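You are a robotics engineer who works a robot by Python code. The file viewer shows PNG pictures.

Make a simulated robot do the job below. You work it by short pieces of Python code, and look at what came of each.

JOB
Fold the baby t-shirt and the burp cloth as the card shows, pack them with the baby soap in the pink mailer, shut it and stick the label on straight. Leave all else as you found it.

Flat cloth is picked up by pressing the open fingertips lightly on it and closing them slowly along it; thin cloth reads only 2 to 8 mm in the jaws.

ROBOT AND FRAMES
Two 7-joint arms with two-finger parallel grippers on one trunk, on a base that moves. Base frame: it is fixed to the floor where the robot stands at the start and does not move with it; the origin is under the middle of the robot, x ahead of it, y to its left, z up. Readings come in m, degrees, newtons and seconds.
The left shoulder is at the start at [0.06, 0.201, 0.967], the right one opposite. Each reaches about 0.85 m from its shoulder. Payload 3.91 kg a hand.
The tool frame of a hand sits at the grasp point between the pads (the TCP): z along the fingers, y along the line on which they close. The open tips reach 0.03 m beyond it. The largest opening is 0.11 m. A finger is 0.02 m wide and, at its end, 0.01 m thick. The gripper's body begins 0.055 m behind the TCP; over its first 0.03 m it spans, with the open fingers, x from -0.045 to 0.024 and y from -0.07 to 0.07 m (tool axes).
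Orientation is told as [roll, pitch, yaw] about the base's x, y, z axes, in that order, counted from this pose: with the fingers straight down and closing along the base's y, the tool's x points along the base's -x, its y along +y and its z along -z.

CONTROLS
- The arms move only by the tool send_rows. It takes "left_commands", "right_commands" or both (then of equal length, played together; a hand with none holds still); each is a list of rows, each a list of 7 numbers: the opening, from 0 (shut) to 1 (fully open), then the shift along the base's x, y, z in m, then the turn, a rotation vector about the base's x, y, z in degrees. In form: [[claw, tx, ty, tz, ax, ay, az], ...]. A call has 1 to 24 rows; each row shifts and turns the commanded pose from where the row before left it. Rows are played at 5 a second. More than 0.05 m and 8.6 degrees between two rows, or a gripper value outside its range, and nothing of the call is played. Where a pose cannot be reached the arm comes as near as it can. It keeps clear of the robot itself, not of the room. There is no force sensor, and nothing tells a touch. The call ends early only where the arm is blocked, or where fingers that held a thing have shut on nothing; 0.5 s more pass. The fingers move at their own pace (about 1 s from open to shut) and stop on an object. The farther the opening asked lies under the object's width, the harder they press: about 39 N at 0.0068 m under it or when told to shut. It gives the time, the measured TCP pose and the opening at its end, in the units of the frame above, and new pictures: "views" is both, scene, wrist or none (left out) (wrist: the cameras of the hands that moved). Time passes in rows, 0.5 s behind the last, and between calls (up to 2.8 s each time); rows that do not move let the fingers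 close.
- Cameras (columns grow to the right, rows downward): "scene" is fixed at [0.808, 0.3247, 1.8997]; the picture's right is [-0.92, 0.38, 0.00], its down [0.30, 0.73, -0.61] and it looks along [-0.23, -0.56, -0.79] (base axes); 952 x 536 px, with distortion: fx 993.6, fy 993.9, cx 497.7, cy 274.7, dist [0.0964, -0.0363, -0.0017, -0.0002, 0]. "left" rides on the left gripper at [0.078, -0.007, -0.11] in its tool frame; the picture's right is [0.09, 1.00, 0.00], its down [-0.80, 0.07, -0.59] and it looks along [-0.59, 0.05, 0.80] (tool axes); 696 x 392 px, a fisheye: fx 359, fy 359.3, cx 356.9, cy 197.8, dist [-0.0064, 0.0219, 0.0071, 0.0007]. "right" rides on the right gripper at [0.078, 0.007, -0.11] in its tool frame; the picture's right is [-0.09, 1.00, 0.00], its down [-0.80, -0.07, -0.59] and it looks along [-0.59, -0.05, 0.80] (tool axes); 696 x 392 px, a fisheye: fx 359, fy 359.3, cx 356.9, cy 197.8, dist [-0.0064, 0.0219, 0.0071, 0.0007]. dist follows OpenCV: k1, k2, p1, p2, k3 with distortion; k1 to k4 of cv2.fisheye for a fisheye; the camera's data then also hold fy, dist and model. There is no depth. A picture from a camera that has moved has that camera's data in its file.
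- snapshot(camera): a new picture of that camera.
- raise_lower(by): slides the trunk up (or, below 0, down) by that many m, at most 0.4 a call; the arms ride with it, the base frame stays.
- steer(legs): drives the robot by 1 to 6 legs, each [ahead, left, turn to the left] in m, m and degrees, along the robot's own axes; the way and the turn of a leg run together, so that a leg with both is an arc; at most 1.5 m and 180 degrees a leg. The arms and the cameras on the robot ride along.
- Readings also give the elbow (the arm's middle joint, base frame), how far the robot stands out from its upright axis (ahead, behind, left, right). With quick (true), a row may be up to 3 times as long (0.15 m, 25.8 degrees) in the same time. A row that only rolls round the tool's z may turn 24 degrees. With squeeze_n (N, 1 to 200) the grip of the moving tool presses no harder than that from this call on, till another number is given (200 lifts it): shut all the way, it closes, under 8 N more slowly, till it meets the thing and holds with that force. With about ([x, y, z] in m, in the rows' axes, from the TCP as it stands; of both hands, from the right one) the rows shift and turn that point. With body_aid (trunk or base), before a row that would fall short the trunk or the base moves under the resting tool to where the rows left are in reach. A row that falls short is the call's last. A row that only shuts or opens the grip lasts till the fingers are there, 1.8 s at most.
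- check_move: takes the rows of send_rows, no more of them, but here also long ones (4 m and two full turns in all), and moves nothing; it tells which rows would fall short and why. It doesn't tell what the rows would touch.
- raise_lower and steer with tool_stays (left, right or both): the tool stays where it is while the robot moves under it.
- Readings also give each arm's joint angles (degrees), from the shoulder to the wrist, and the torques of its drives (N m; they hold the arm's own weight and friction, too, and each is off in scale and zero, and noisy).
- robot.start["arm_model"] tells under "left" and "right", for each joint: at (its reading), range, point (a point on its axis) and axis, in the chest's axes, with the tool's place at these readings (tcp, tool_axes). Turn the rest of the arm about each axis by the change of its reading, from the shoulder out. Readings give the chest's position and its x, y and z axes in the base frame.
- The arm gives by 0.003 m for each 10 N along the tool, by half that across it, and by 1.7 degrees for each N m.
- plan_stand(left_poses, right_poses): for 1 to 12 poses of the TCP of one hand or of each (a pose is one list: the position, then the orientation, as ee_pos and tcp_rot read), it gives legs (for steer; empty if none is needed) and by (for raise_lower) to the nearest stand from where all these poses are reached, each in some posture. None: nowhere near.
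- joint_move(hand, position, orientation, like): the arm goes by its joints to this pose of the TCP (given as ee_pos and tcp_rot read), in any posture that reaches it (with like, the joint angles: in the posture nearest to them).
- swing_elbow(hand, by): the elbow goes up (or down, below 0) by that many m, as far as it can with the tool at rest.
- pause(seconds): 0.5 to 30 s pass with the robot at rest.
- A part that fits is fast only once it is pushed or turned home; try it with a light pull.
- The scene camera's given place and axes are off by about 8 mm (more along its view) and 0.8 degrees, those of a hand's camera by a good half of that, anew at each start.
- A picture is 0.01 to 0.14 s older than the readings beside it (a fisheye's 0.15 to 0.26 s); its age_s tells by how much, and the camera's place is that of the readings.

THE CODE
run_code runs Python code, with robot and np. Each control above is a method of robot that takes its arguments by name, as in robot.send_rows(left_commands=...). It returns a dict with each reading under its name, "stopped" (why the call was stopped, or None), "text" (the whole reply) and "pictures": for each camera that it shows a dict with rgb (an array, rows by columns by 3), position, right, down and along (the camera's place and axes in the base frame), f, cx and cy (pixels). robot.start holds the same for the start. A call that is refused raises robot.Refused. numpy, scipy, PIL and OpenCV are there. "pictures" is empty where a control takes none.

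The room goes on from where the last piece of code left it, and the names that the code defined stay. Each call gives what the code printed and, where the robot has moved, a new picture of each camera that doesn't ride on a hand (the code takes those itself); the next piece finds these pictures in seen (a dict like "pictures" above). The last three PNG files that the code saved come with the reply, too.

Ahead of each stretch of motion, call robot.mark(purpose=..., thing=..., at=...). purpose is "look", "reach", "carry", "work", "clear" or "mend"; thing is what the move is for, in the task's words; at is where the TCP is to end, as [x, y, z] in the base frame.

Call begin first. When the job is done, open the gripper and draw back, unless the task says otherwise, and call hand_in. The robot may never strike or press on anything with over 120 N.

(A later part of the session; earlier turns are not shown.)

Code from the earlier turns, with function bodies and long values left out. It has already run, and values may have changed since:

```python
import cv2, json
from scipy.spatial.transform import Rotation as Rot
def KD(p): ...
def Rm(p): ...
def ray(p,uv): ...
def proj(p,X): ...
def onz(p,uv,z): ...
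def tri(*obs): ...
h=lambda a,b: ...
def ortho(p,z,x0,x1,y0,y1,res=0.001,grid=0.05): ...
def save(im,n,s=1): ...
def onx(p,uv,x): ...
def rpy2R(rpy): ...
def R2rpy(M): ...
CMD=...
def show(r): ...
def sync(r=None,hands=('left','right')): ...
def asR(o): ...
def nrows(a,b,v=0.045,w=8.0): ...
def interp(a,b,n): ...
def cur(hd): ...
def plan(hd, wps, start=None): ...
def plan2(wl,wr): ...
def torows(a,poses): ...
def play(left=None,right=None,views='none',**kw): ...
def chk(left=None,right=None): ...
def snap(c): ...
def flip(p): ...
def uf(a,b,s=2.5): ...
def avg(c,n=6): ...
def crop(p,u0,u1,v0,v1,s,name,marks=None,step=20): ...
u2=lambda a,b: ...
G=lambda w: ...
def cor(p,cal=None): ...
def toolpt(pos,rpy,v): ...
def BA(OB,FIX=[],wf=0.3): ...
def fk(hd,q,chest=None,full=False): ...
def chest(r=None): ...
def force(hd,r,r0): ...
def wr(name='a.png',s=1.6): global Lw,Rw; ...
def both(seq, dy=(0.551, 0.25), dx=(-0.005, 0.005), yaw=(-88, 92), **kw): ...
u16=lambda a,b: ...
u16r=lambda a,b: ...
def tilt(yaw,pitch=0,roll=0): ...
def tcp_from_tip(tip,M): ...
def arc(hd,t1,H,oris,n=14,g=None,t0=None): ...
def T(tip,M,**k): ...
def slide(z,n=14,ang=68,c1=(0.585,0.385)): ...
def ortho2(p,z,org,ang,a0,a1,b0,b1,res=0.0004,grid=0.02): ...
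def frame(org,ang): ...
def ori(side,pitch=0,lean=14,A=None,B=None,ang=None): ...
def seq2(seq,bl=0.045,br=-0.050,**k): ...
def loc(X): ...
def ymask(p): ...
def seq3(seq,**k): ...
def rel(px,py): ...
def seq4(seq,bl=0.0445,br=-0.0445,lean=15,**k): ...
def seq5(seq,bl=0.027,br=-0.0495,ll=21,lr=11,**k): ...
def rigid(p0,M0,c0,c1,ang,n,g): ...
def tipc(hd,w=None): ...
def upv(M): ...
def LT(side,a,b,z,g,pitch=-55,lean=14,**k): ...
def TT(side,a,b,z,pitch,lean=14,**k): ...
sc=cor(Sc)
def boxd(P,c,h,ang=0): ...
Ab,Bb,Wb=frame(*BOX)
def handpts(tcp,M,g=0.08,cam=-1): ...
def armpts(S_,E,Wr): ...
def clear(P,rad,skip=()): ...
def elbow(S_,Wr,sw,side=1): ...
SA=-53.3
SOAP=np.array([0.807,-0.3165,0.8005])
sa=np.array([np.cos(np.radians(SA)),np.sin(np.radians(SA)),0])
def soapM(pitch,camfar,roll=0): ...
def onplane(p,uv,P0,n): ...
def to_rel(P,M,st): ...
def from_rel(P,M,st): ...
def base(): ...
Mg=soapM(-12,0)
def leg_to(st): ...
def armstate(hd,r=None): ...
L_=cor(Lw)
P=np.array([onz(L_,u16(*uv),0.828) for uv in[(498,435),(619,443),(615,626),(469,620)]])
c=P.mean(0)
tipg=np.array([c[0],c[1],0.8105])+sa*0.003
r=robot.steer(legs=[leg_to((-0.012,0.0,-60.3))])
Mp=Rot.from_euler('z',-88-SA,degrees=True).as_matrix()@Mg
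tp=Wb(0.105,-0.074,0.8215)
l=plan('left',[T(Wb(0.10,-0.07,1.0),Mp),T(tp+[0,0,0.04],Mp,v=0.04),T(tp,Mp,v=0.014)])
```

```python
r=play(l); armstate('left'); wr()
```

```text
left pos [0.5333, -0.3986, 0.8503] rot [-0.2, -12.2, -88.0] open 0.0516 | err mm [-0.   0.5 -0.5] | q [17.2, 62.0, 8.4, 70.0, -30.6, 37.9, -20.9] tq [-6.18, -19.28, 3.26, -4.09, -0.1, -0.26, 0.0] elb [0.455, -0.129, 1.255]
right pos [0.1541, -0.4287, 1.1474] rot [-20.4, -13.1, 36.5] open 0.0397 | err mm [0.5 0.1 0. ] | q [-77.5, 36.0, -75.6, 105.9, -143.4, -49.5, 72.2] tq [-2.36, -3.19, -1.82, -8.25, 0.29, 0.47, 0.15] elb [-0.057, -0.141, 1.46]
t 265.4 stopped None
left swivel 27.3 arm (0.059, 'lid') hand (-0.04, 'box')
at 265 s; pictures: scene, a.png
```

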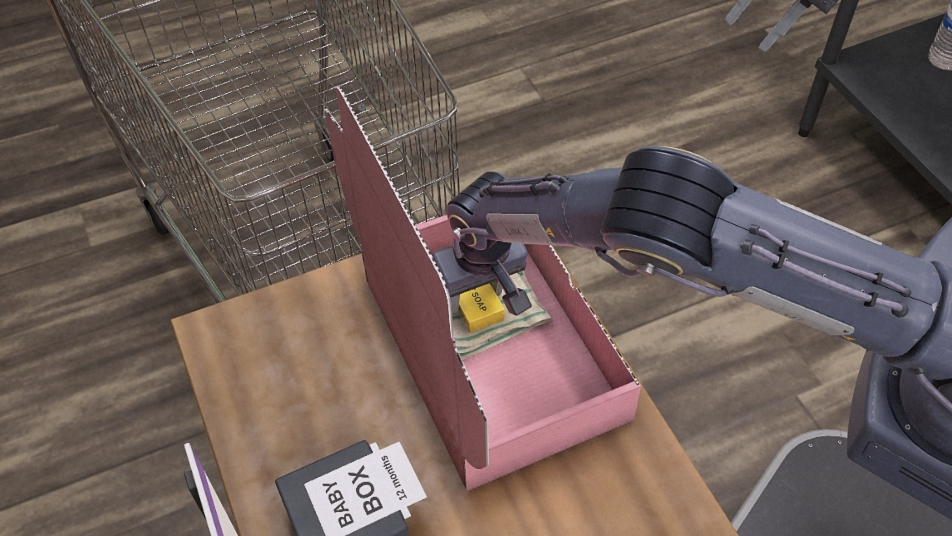

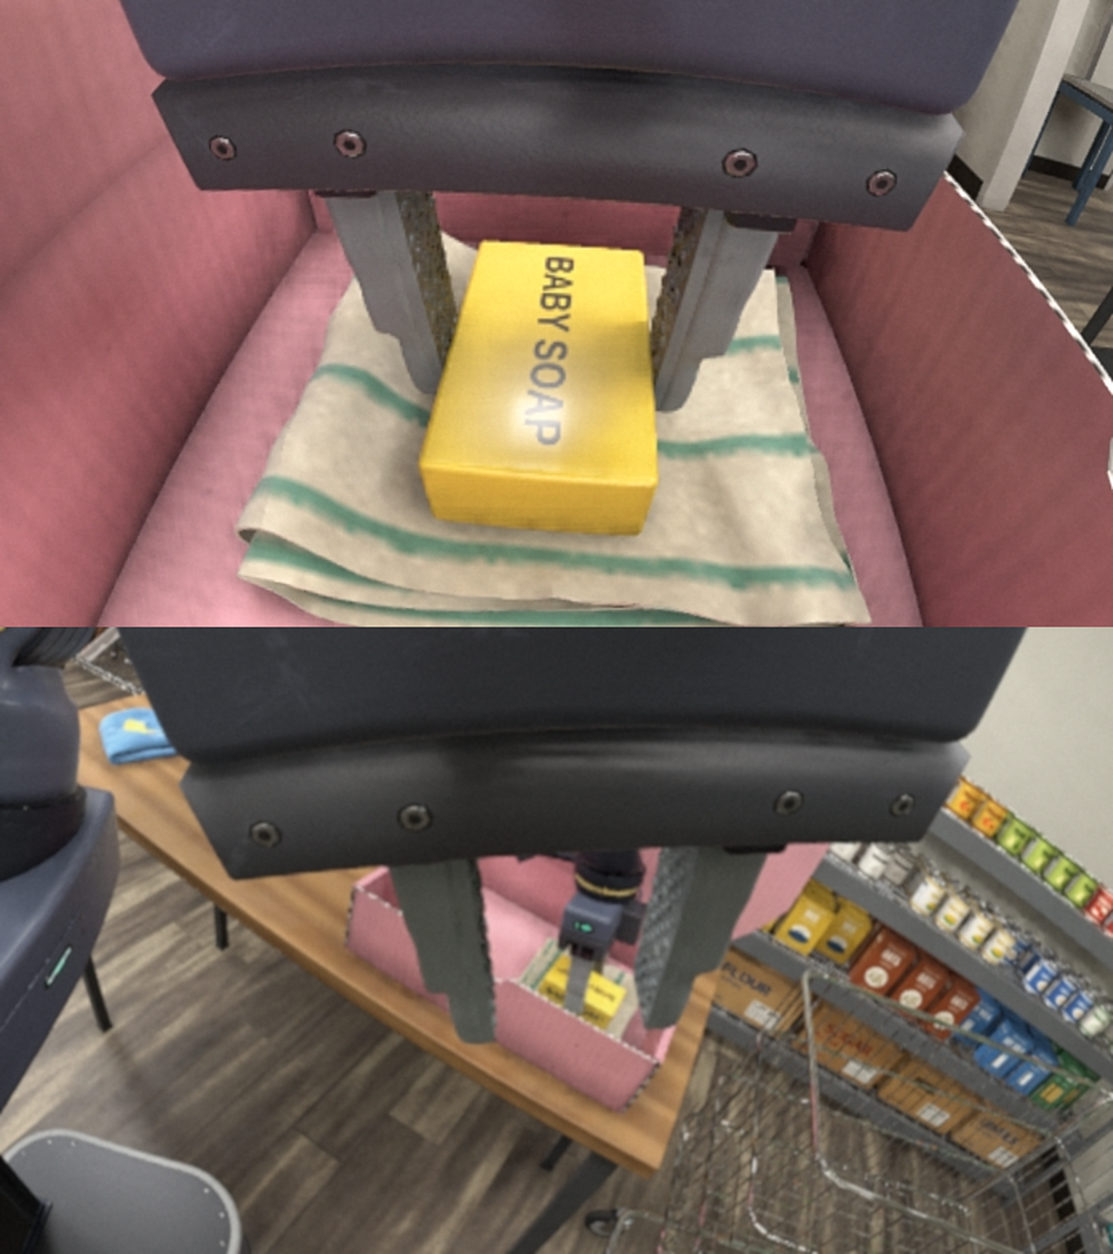

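```python
Ptr,Mtr=from_rel([0.48,0.11,1.15],tilt(-20,-8),base())
l=plan('left',[T(tp,Mp,g=G(0.072),n=1)])+[]
l=plan('left',[T(tp+[0,0,0.001],Mp,g=G(0.072),n=3),T(tp+[0,0,0.04],Mp,v=0.025),T(Wb(0.08,-0.06,0.96),Mp),T(Ptr,Mtr,g=G(0.10))])
robot.mark(purpose='clear',thing='baby soap',at=list(l[-1][0]))
if chk(l):
    r=play(l,squeeze_n=200)
    robot.mark(purpose='reach',thing='baby t-shirt',at=[0.37,0.51,1.01])
    r=robot.steer(legs=[leg_to((-0.12,0.40,0))]); sync(r); print(base())
    r=robot.raise_lower(by=-0.17); sync(r); show(r); wr()
```

```text
every row is in reach
left pos [0.3182, -0.3561, 1.1801] rot [2.7, -7.7, -80.5] open 0.1002 | err mm [-0.  -0.3  0.4] | q [-16.2, 22.8, 11.0, 88.5, -27.1, 72.4, 14.1] tq [-3.23, -10.11, 3.03, -5.71, -0.07, -0.1, -0.09] elb [0.32, -0.023, 1.442]
right pos [0.1539, -0.4292, 1.1472] rot [-20.4, -13.1, 36.5] open 0.0397 | err mm [ 0.3 -0.4 -0.2] | q [-77.3, 36.1, -75.5, 105.8, -143.3, -49.5, 72.1] tq [-2.72, -3.4, -1.98, -8.08, 0.23, 0.52, 0.18] elb [-0.056, -0.142, 1.46]
t 269.6 stopped None
[ -0.0118   0.0042 -60.5   ]
left pos [0.363, 0.4996, 1.01] rot [2.7, -7.8, -21.5] open 0.1002 | err mm [0. 0. 0.] | q [-16.0, 22.9, 11.2, 88.5, -27.2, 72.4, 14.2] tq [-3.26, -9.87, 2.74, -5.67, -0.19, -0.12, -0.01] elb [0.079, 0.674, 1.2709]
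right pos [0.341, 0.3215, 0.9782] rot [-20.4, -13.1, 95.5] open 0.0397 | err mm [0. 0. 0.] | q [-77.4, 36.1, -75.6, 105.7, -143.3, -49.7, 72.1] tq [-1.88, -2.95, -1.53, -8.02, 0.35, 0.57, 0.12] elb [-0.014, 0.289, 1.29]
t 275.4 stopped None
at 275 s; pictures: scene, a.png
```

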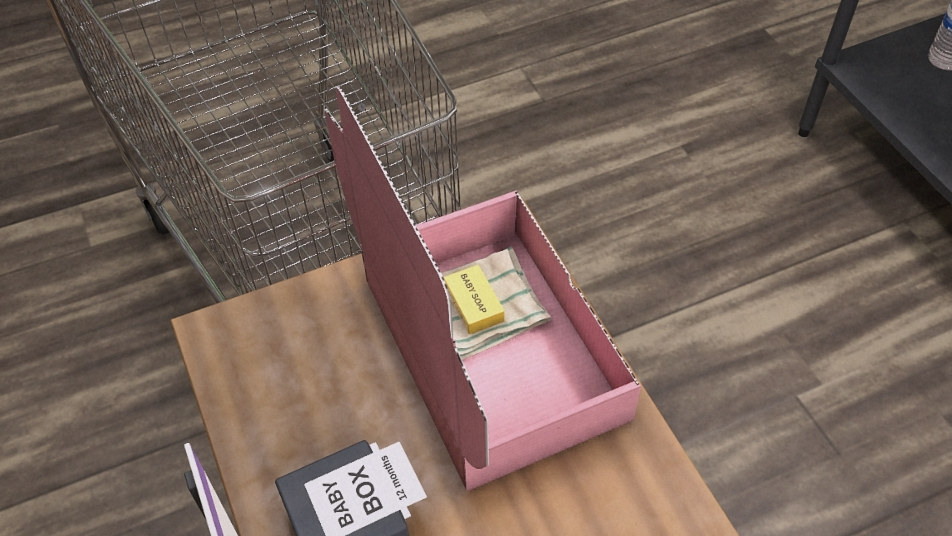

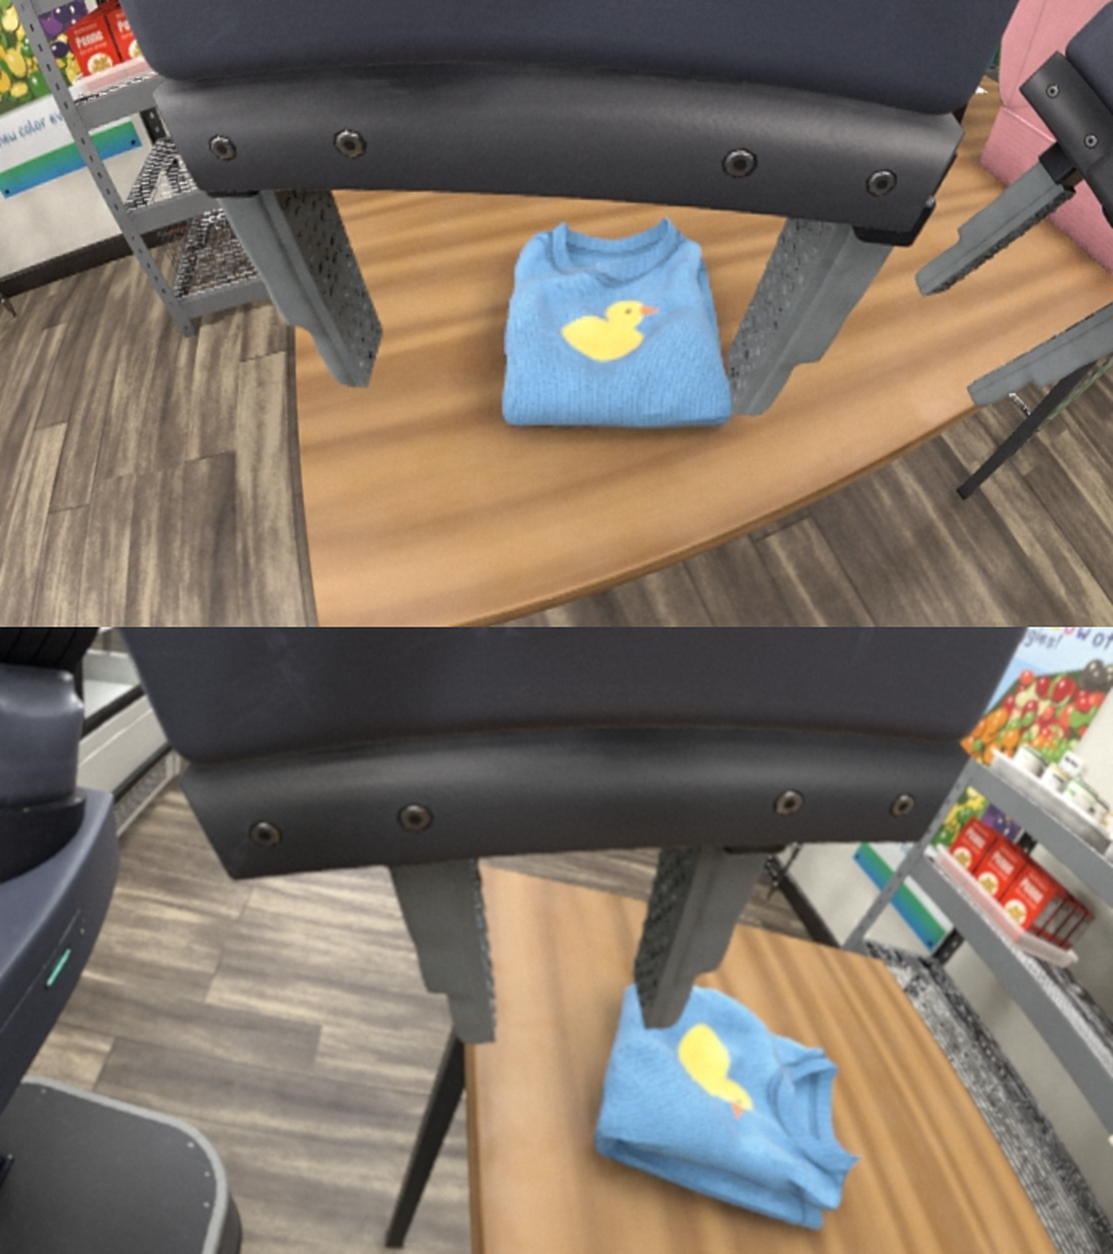

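```python
print(base())
Lw=avg('left',6);Lw['cam']='left';Rw=avg('right',6);Rw['cam']='right'
fl=flip(Lw);fr=flip(Rw)
save(np.hstack([cv2.resize(fl[120:280,300:470],None,fx=4,fy=4,interpolation=cv2.INTER_CUBIC),cv2.resize(fr[220:380,365:545],None,fx=4,fy=4,interpolation=cv2.INTER_CUBIC)]),'a.png')
o1=ortho2(cor(Lw),0.825,(0.4539,0.4351),-20.6,-0.04,0.2,-0.11,0.11); o2=ortho2(cor(Rw),0.825,(0.4539,0.4351),-20.6,-0.04,0.2,-0.11,0.11)
save(np.hstack([o1,o2]),'b.png')
```

```text
[-0.1147  0.4038 -1.3   ]
at 275 s; pictures: a.png, b.png
```

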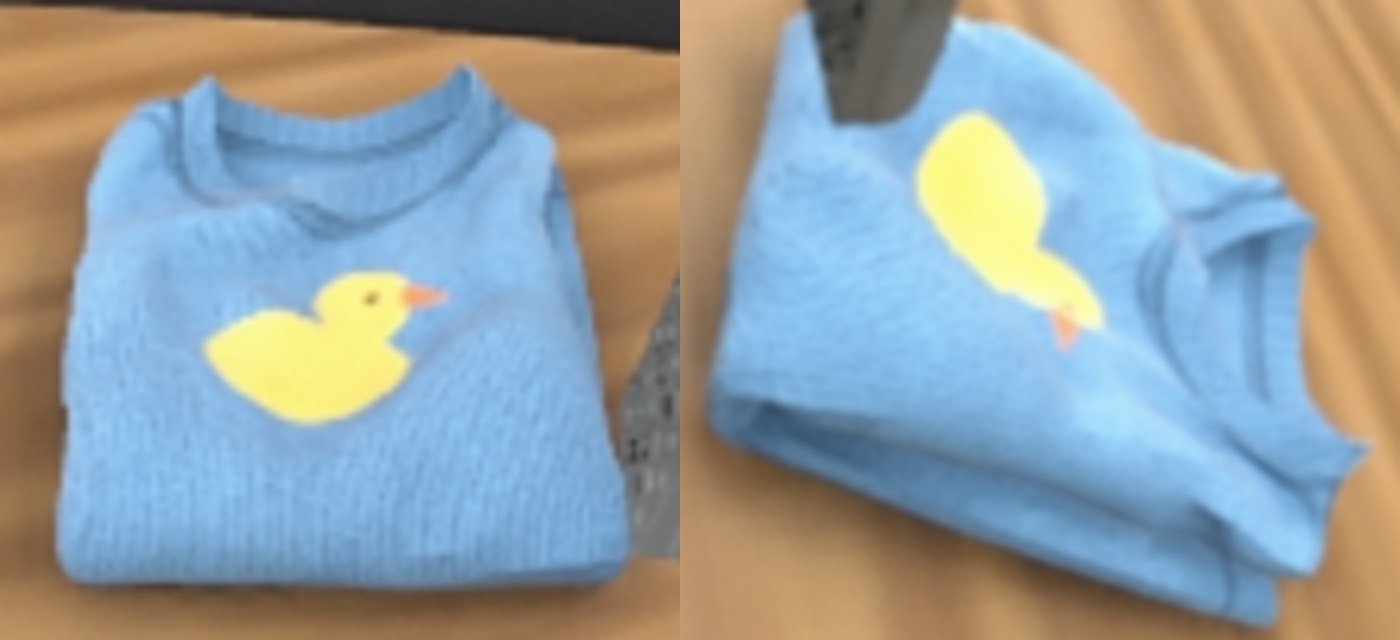

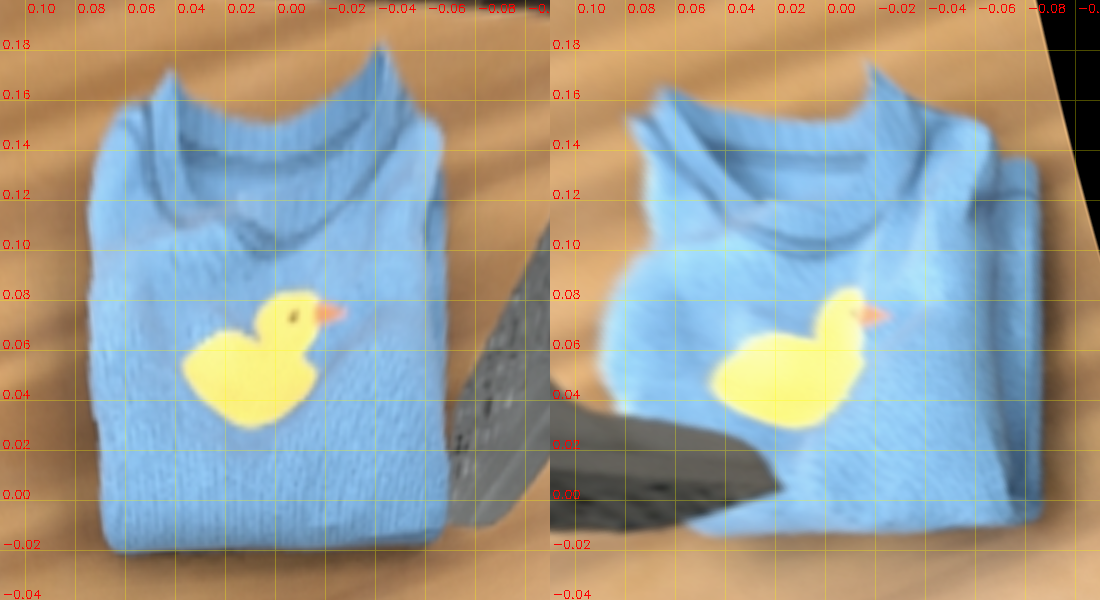

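```python
As,Bs,Ws=frame((0.4539,0.4351),-20.6)
ORG=np.array([0.361,0.40]);ANG=2.3;A_,B_,W=frame(ORG,ANG)
Mq=tilt(-20.6); pp=Ws(0.05,0.004,0)
wl=[T(pp+[-0.02,0.01,0.90],Mq,g=G(0.08)),T(pp+[0,0,0.84],Mq,v=0.03),T(pp+[0,0,0.812],Mq,v=0.01)]
wr_=[TT(-1,-0.075,-0.11,0.90,-36,g=G(0.07)),TT(-1,-0.09,-0.12,0.86,-46,g=G(0.08)),TT(-1,-0.10,-0.12,0.83,-52,g=G(0.09))]
l,r_=plan2(wl,wr_)
robot.mark(purpose='reach',thing='baby t-shirt',at=list(wl[-1]['p']))
if chk(l,r_):
    r=play(l,r_); wr(); rA=r
```

```text
right hand would fall short: row 10 (row 10: joint 4, 5 at its end (1 is at the shoulder); short by 0.011 m and 2.0 degrees; the last pose is in reach with the trunk moved by -0.05 m; with body_aid the robot looks for a place from which the rows are in reach)
at 275 s; pictures: scene
```

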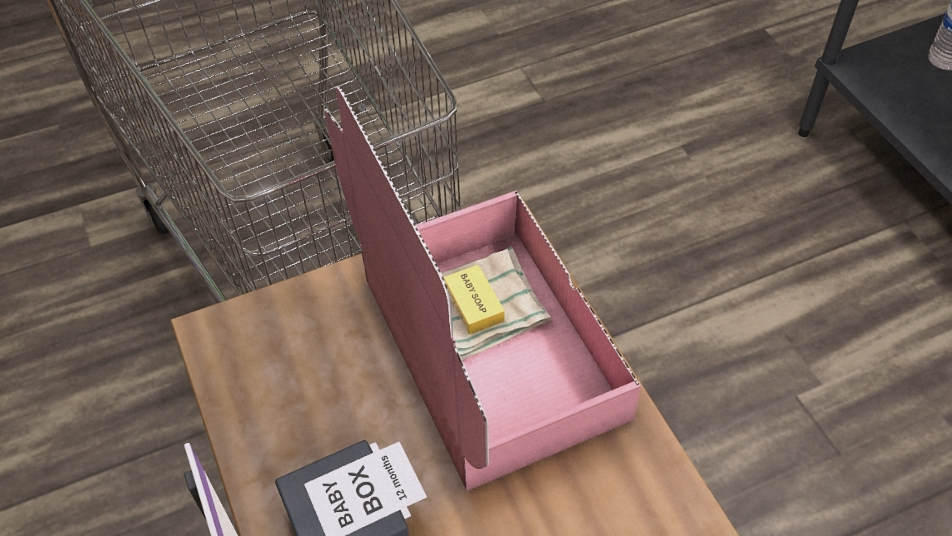

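```python
def shift(ps,dz): return [(p+np.array([0,0,dz]),M,g) for p,M,g in ps]
def tryp(hd,wps,dz):
    w2=[dict(w,p=w['p']+np.array([0,0,dz])) for w in wps]
    ps=plan(hd,w2); idx=np.unique(np.linspace(0,len(ps)-1,min(len(ps),24)).round().astype(int))
    t=robot.check_move(**{hd+'_commands':torows(cur(hd),[ps[i] for i in idx])})['text']; return t[:130]
for dz in(0,0.06,0.1):
  for pit in(-55,-65):
    R_w=[TT(-1,-0.075,-0.11,0.90,-40),LT(-1,-0.085,-0.10,0.785,0.09,pit),LT(-1,-0.07,-0.048,0.766,0.09,pit),LT(-1,-0.012,-0.048,0.768,0.09,pit),LT(-1,-0.005,-0.048,0.806,0,pit),TT(-1,0.02,-0.048,0.89,-42),TT(-1,0.03,-0.048,1.07,-28)]
    L_w=[T(pp+[0,0,0.812],Mq),T(pp+[-0.02,0,0.812],tilt(-100)),T(W(0.063,0,0.812),tilt(-177.7)),TT(1,0.0,0.04,0.90,-25),LT(1,-0.07,0.048,0.79,0.09,pit),LT(1,-0.06,0.048,0.766,0.09,pit),LT(1,-0.012,0.048,0.768,0.09,pit),LT(1,-0.005,0.048,0.806,0,pit),TT(1,0.02,0.048,0.89,-42),TT(1,0.03,0.048,1.07,-28)]
    print(dz,pit,'R:',tryp('right',R_w,dz)); print('      L:',tryp('left',L_w,dz))
```

```text
0 -55 R: every row is in reach
      L: every row is in reach
0 -65 R: right hand would fall short: row 7, 8, 9 (row 7: joint 4, 5 at its end (1 is at the shoulder); short by 0.008 m and 2.0 degrees; a
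      L: every row is in reach
0.06 -55 R: every row is in reach
      L: every row is in reach
0.06 -65 R: right hand would fall short: row 8, 9, 13, 14, 15, 16, 17 (row 8: joint 1, 2, 4 at its end (1 is at the shoulder); short by 0.019 
      L: every row is in reach
0.1 -55 R: every row is in reach
      L: every row is in reach
0.1 -65 R: every row is in reach
      L: every row is in reach
at 275 s; pictures: scene
```

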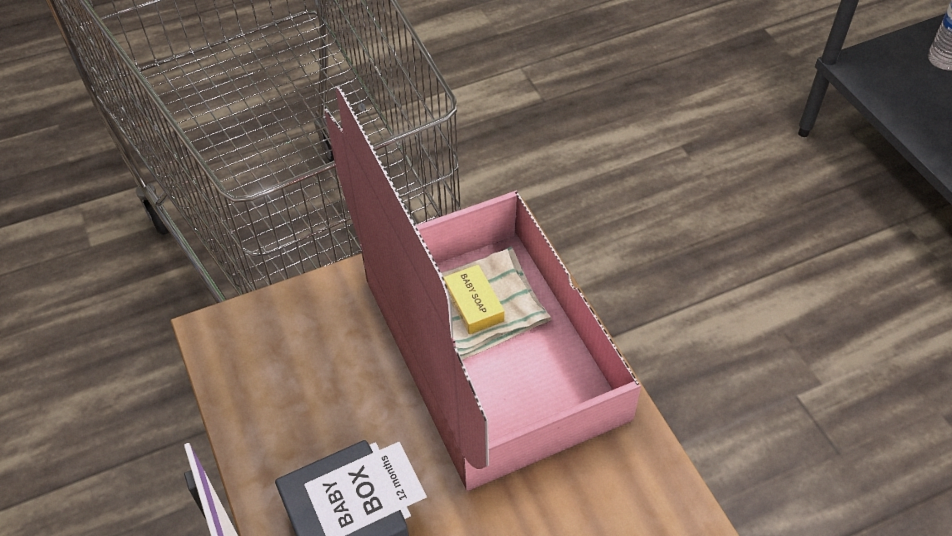

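```python
wl=[T(pp+[-0.02,0.01,0.90],Mq,g=G(0.08)),T(pp+[0,0,0.84],Mq,v=0.03),T(pp+[0,0,0.812],Mq,v=0.01)]
wr_=[TT(-1,-0.05,-0.115,0.89,-38,g=G(0.07)),TT(-1,-0.055,-0.115,0.85,-48,g=G(0.08)),LT(-1,-0.08,-0.11,0.783,0.09)]
l,r_=plan2(wl,wr_)
robot.mark(purpose='reach',thing='baby t-shirt',at=list(wl[-1]['p']))
if chk(l,r_):
    r=play(l,r_); wr(); rA=r
```

```text
every row is in reach
left pos [0.5024, 0.4205, 0.8422] rot [0.1, -0.2, -20.9] open 0.0802 | err mm [ 0.3 -0.8  0.2] | q [-15.2, 63.5, 8.2, 52.0, -27.6, 73.5, 9.8] tq [-5.95, -16.66, 2.68, -5.04, 0.02, 0.19, -0.07] elb [0.242, 0.574, 1.136]
right pos [0.2876, 0.2789, 0.8362] rot [-55.8, -7.8, 104.0] open 0.0899 | err mm [-0.1 -0.8 -0.4] | q [32.1, 40.6, 42.1, 147.0, -163.9, 53.9, 42.6] tq [-3.07, -6.55, 2.81, -1.27, -0.4, 0.67, 0.18] elb [0.122, -0.001, 1.168]
t 278.3 stopped None
at 278 s; pictures: scene, a.png
```

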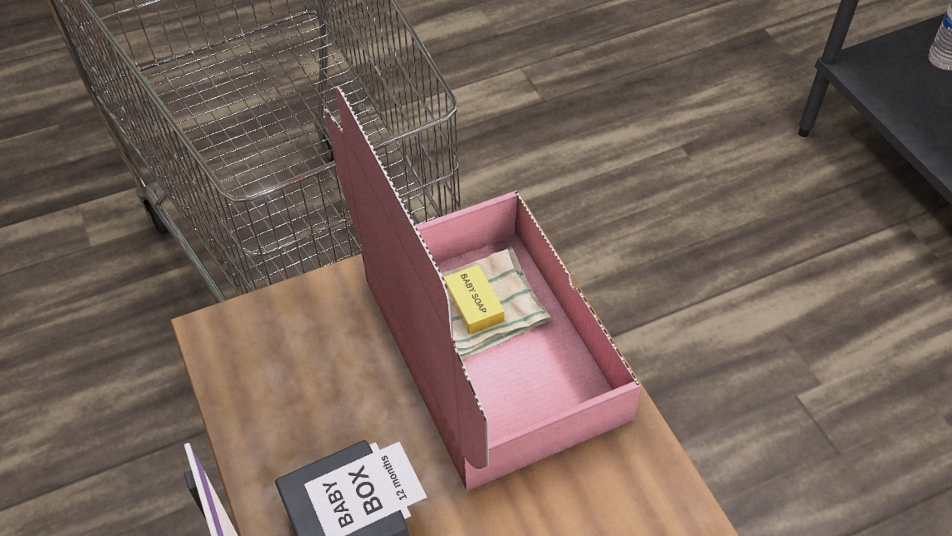

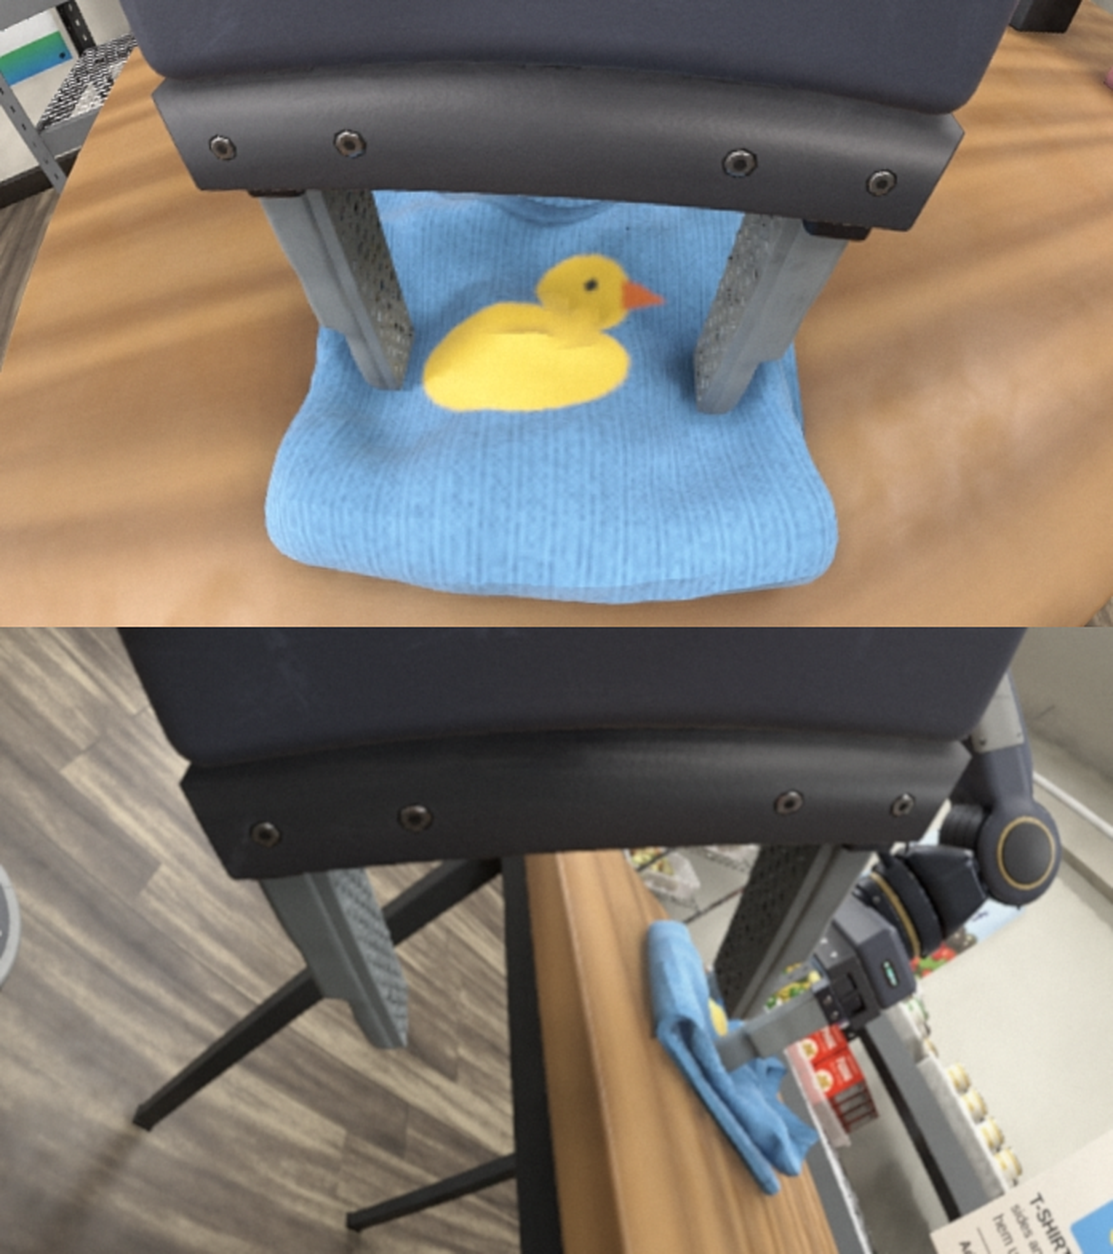

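```python
robot.mark(purpose='work',thing='baby t-shirt',at=list(W(0.063,0,0.838)))
r=play(plan('left',[T(pp+[0,0,0.808],Mq,n=2)])); print(force('left',r,rA)); rB=r
```

```text
left pos [0.5025, 0.4203, 0.8404] rot [0.1, -0.2, -20.9] open 0.0802 | err mm [ 0.4 -1.   2.4] | q [-15.2, 63.7, 8.2, 52.0, -27.6, 73.3, 9.8] tq [-5.66, -15.23, 2.18, -4.0, 0.05, -0.03, -0.01] elb [0.242, 0.573, 1.135]
right pos [0.2876, 0.2789, 0.8363] rot [-55.8, -7.9, 104.0] open 0.0899 | err mm [-0.1 -0.8 -0.3] | q [32.0, 40.5, 42.1, 147.0, -163.8, 53.7, 42.6] tq [-2.74, -6.04, 2.94, -1.2, -0.44, 0.72, 0.14] elb [0.122, -0.001, 1.168]
t 278.8 stopped None
[-0.7  0.5  3.1]
at 279 s; pictures: scene
```

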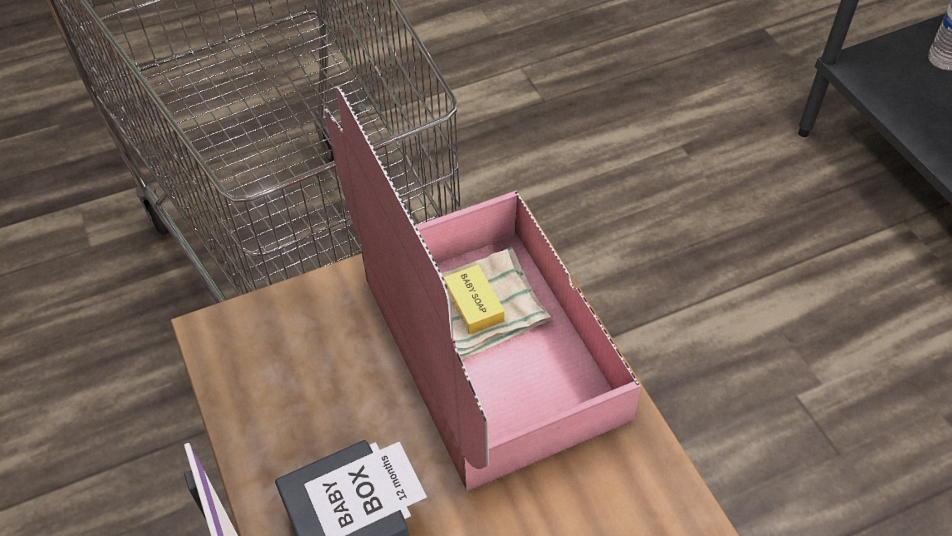

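```python
c0=pp[:2].copy(); c1=W(0.115,0.003,0)[:2]
p0,M0,g0=cur('left')
ps=rigid(p0,M0,c0,c1,-157.1,26,g0)
if chk(ps):
    r=play(ps[:9]); wr()
```

```text
every row is in reach
left pos [0.494, 0.4161, 0.8402] rot [0.0, 0.2, -74.8] open 0.0799 | err mm [ 1.  -0.4  2.2] | q [-12.1, 63.5, 16.6, 54.2, -35.1, 74.5, -39.8] tq [-5.61, -15.37, 2.73, -3.01, -0.1, 0.14, -0.13] elb [0.246, 0.589, 1.13]
right pos [0.2877, 0.2789, 0.8362] rot [-55.8, -7.9, 104.0] open 0.0899 | err mm [-0.  -0.8 -0.4] | q [32.0, 40.5, 42.1, 147.0, -163.8, 53.7, 42.7] tq [-2.62, -6.08, 3.04, -0.72, -0.45, 0.78, 0.16] elb [0.122, -0.001, 1.168]
t 281.1 stopped None
at 281 s; pictures: scene, a.png
```

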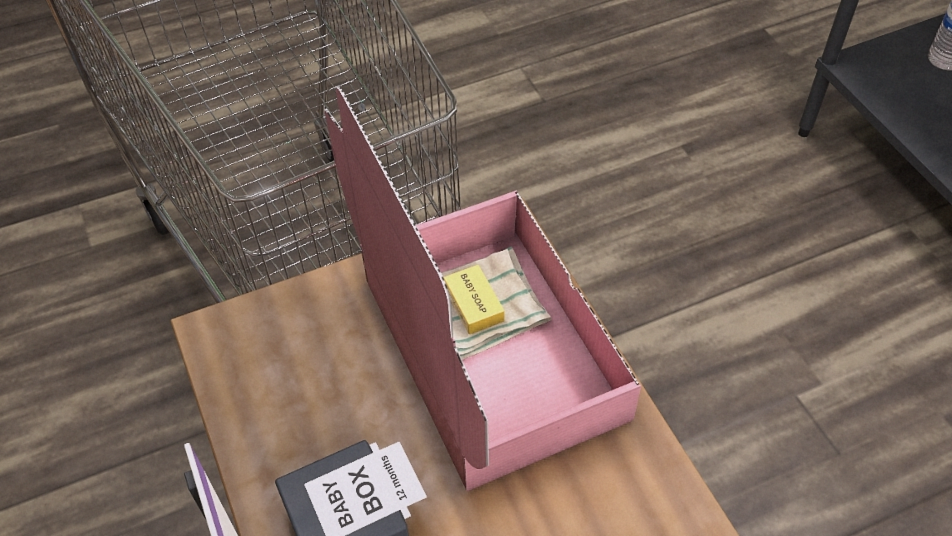

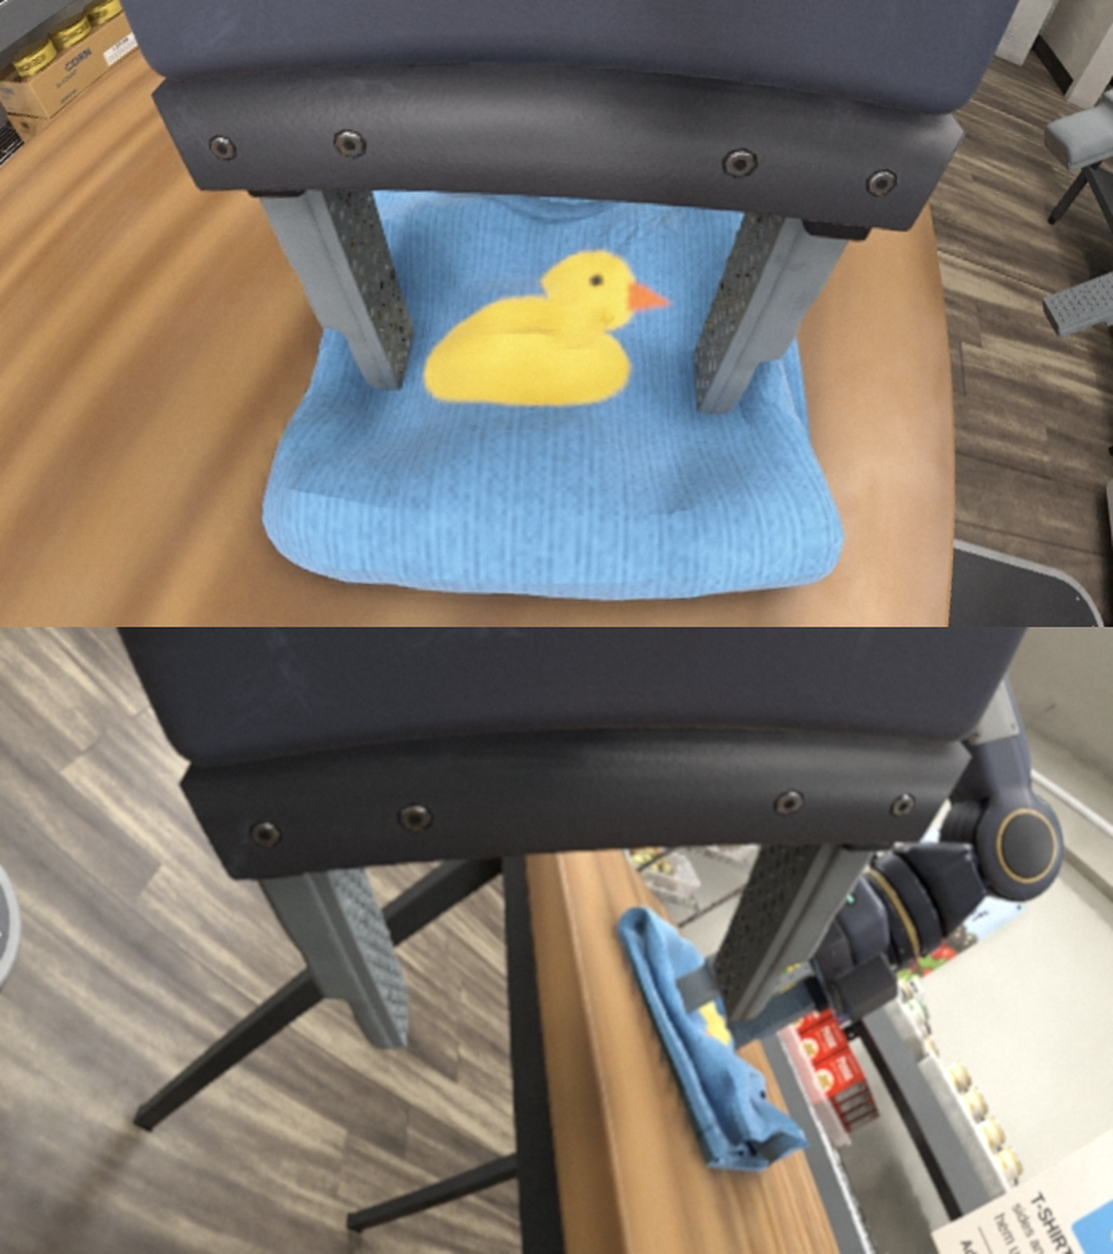

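```python
pe,Me,_=ps[-1]
ps2=ps[9:]+plan('left',[dict(p=pe-A_*0.035,v=0.01)],start=ps[-1])
r=play(ps2); wr()
crop(Rw,230,480,20,300,4,'b.png')
```

```text
left pos [0.4425, 0.4058, 0.8402] rot [0.2, 0.3, -177.6] open 0.0799 | err mm [ 1.7 -0.4  2.2] | q [-4.1, 60.1, 34.4, 69.9, -50.0, 73.8, -128.2] tq [-5.09, -14.06, 4.07, -1.85, 0.33, 0.27, 0.01] elb [0.244, 0.635, 1.132]
right pos [0.2877, 0.2788, 0.8355] rot [-55.8, -7.9, 104.0] open 0.0899 | err mm [-0.  -0.9 -1.1] | q [32.1, 40.4, 42.1, 147.0, -163.8, 53.6, 42.7] tq [-2.72, -6.18, 3.06, -0.87, -0.41, 0.78, 0.12] elb [0.122, -0.001, 1.168]
t 285.8 stopped None
at 286 s; pictures: scene, a.png, b.png
```

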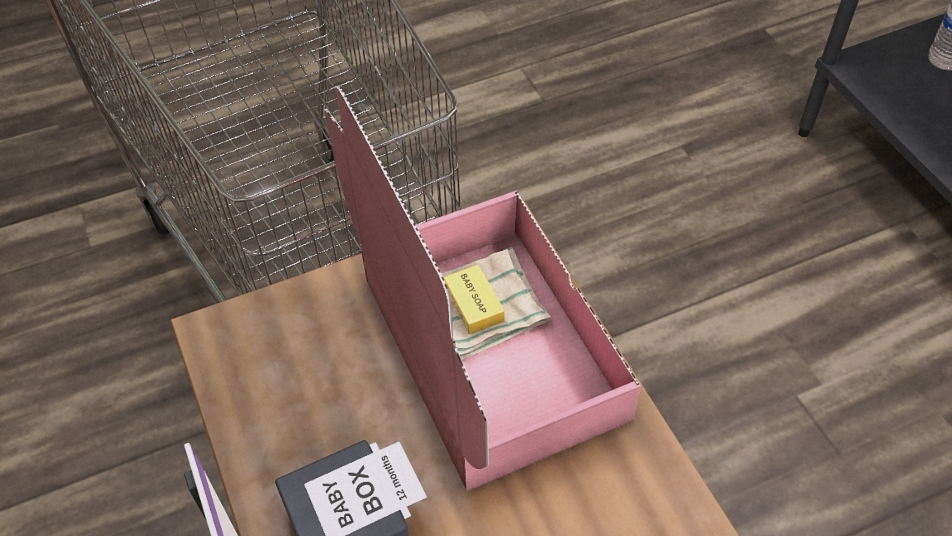

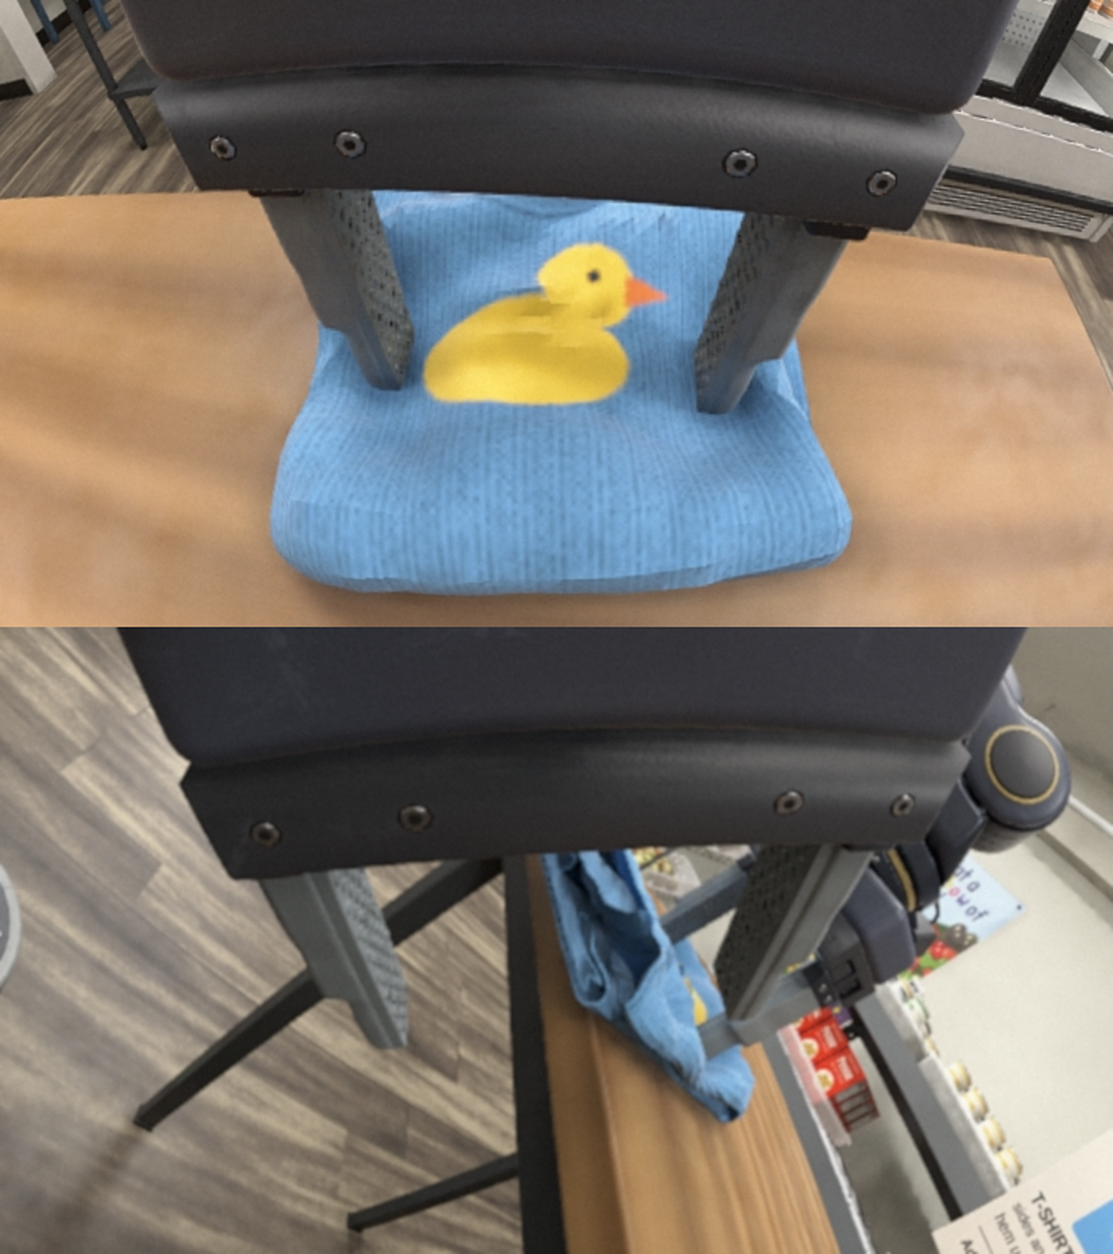

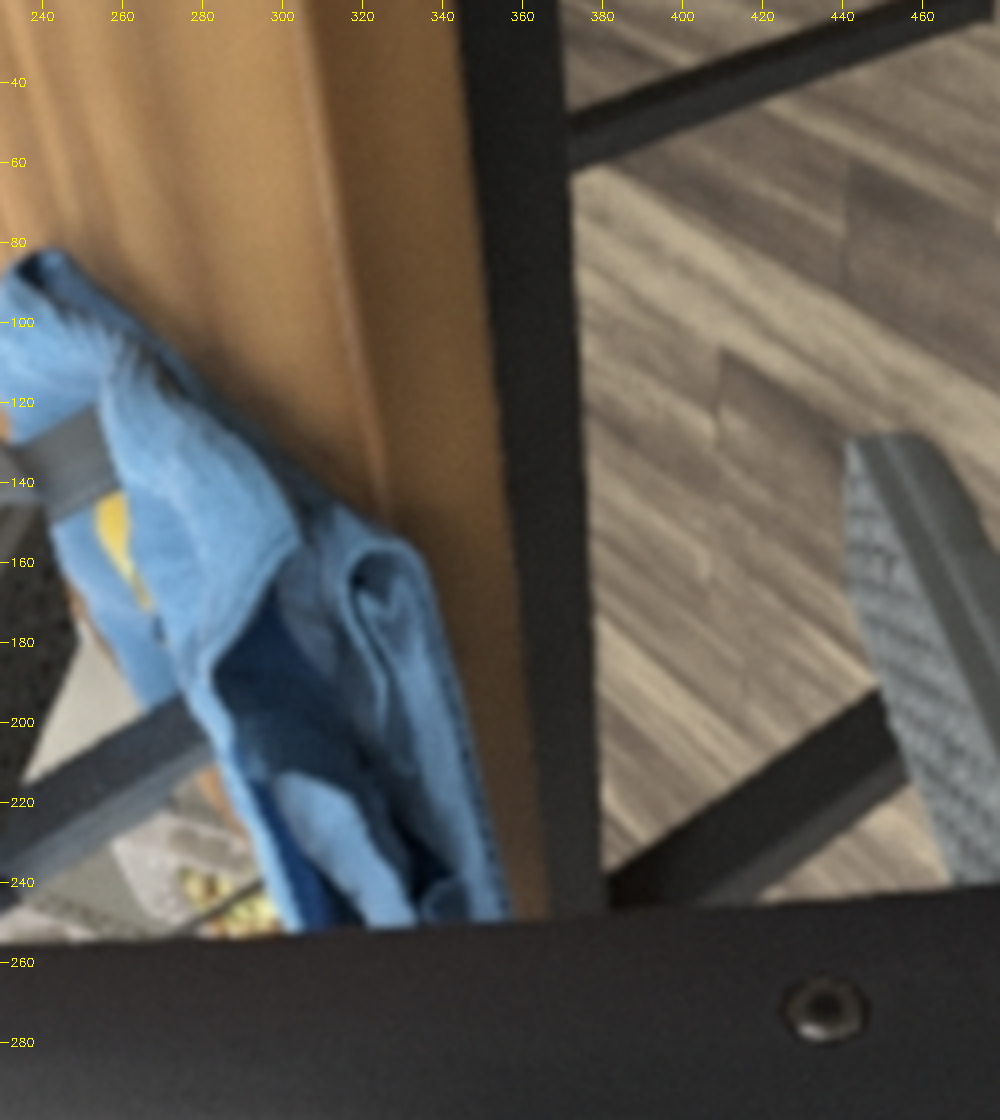

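```python
R_=cor(Rw);L_=cor(Lw)
print('edge',[np.round(loc(onz(R_,uv,0.8005)),4) for uv in[(326,147),(318,100),(307,30)]])
print('edge L',[np.round(loc(onz(L_,u16(*uv),0.8005)),4) for uv in[(60,198),(180,194),(950,243),(1040,257)]])
print('hem',[np.round(loc(onz(R_,uv,0.8005)),4) for uv in[(335,160),(345,200),(357,248),(280,118),(244,82)]])
```

```text
edge [array([-0.0012, -0.0696,  0.8005]), array([-0.0019, -0.1066,  0.8005]), array([-0.0031, -0.1509,  0.8005])]
edge L [array([ 0.0007, -0.2613,  0.8005]), array([ 0.0011, -0.1712,  0.8005]), array([0.0032, 0.1699, 0.8005]), array([0.0035, 0.2272, 0.8005])]
hem [array([-0.0106, -0.0647,  0.8005]), array([-0.0154, -0.0294,  0.8005]), array([-0.0226,  0.0249,  0.8005]), array([ 0.0728, -0.0519,  0.8005]), array([ 0.1519, -0.0535,  0.8005])]
at 286 s; pictures: none, as the robot has not moved
```

```python
p0,M0,g0=cur('left')
bl,br=0.057,-0.047
a=plan('left',[dict(p=p0-A_*0.022,v=0.008),dict(p=p0-A_*0.022+[0,0,0.02],v=0.012),dict(p=p0-A_*0.022+[0,0,0.06],v=0.04)])
b=plan('left',[TT(1,0.0,0.065,0.905,-25,g=G(0.10)),TT(1,-0.06,0.065,0.878,-44),LT(1,-0.088,bl,0.787,0.10,v=0.03)],start=a[-1])
l=a+b
rr=plan('right',[LT(-1,-0.085,br,0.787,0.10,n=6)])
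r_=[cur('right')]*(len(l)-len(rr))+rr
print(len(a),len(l))
if chk(l,r_):
    r=play(a)
    robot.mark(purpose='reach',thing='baby t-shirt',at=list(b[-1][0]))
    r=play(b,r_[len(a):]); wr()
```

```text
6 23
every row is in reach
left pos [0.4198, 0.4061, 0.897] rot [0.1, 0.0, -177.6] open 0.0802 | err mm [ 1.   0.8 -1. ] | q [-5.4, 53.4, 36.3, 72.4, -46.4, 78.6, -127.3] tq [-5.32, -15.74, 4.8, -4.18, -0.12, 0.01, -0.08] elb [0.222, 0.643, 1.164]
right pos [0.2877, 0.2788, 0.8355] rot [-55.8, -7.9, 104.0] open 0.0899 | err mm [-0.  -0.9 -1.1] | q [32.0, 40.4, 42.1, 147.0, -163.8, 53.6, 42.7] tq [-2.7, -5.99, 3.08, -0.9, -0.42, 0.77, 0.13] elb [0.122, -0.001, 1.168]
t 288.1 stopped None
left pos [0.2757, 0.4613, 0.8441] rot [55.7, -7.9, -99.4] open 0.1002 | err mm [ 0.4  0.4 -0.6] | q [-16.4, 37.3, 12.8, 146.8, -149.1, 60.7, 69.1] tq [-2.7, -9.15, 1.93, -1.72, -0.4, 0.81, -0.1] elb [0.1479, 0.637, 1.239]
right pos [0.283, 0.342, 0.8437] rot [-55.6, -8.0, 104.0] open 0.0999 | err mm [-0.1 -0.6 -1. ] | q [15.6, 46.9, 44.2, 144.5, -149.7, 64.5, 42.4] tq [-2.68, -6.59, 3.09, -1.69, -0.52, 0.65, 0.12] elb [0.175, 0.054, 1.161]
t 292.4 stopped None
at 292 s; pictures: scene, a.png
```

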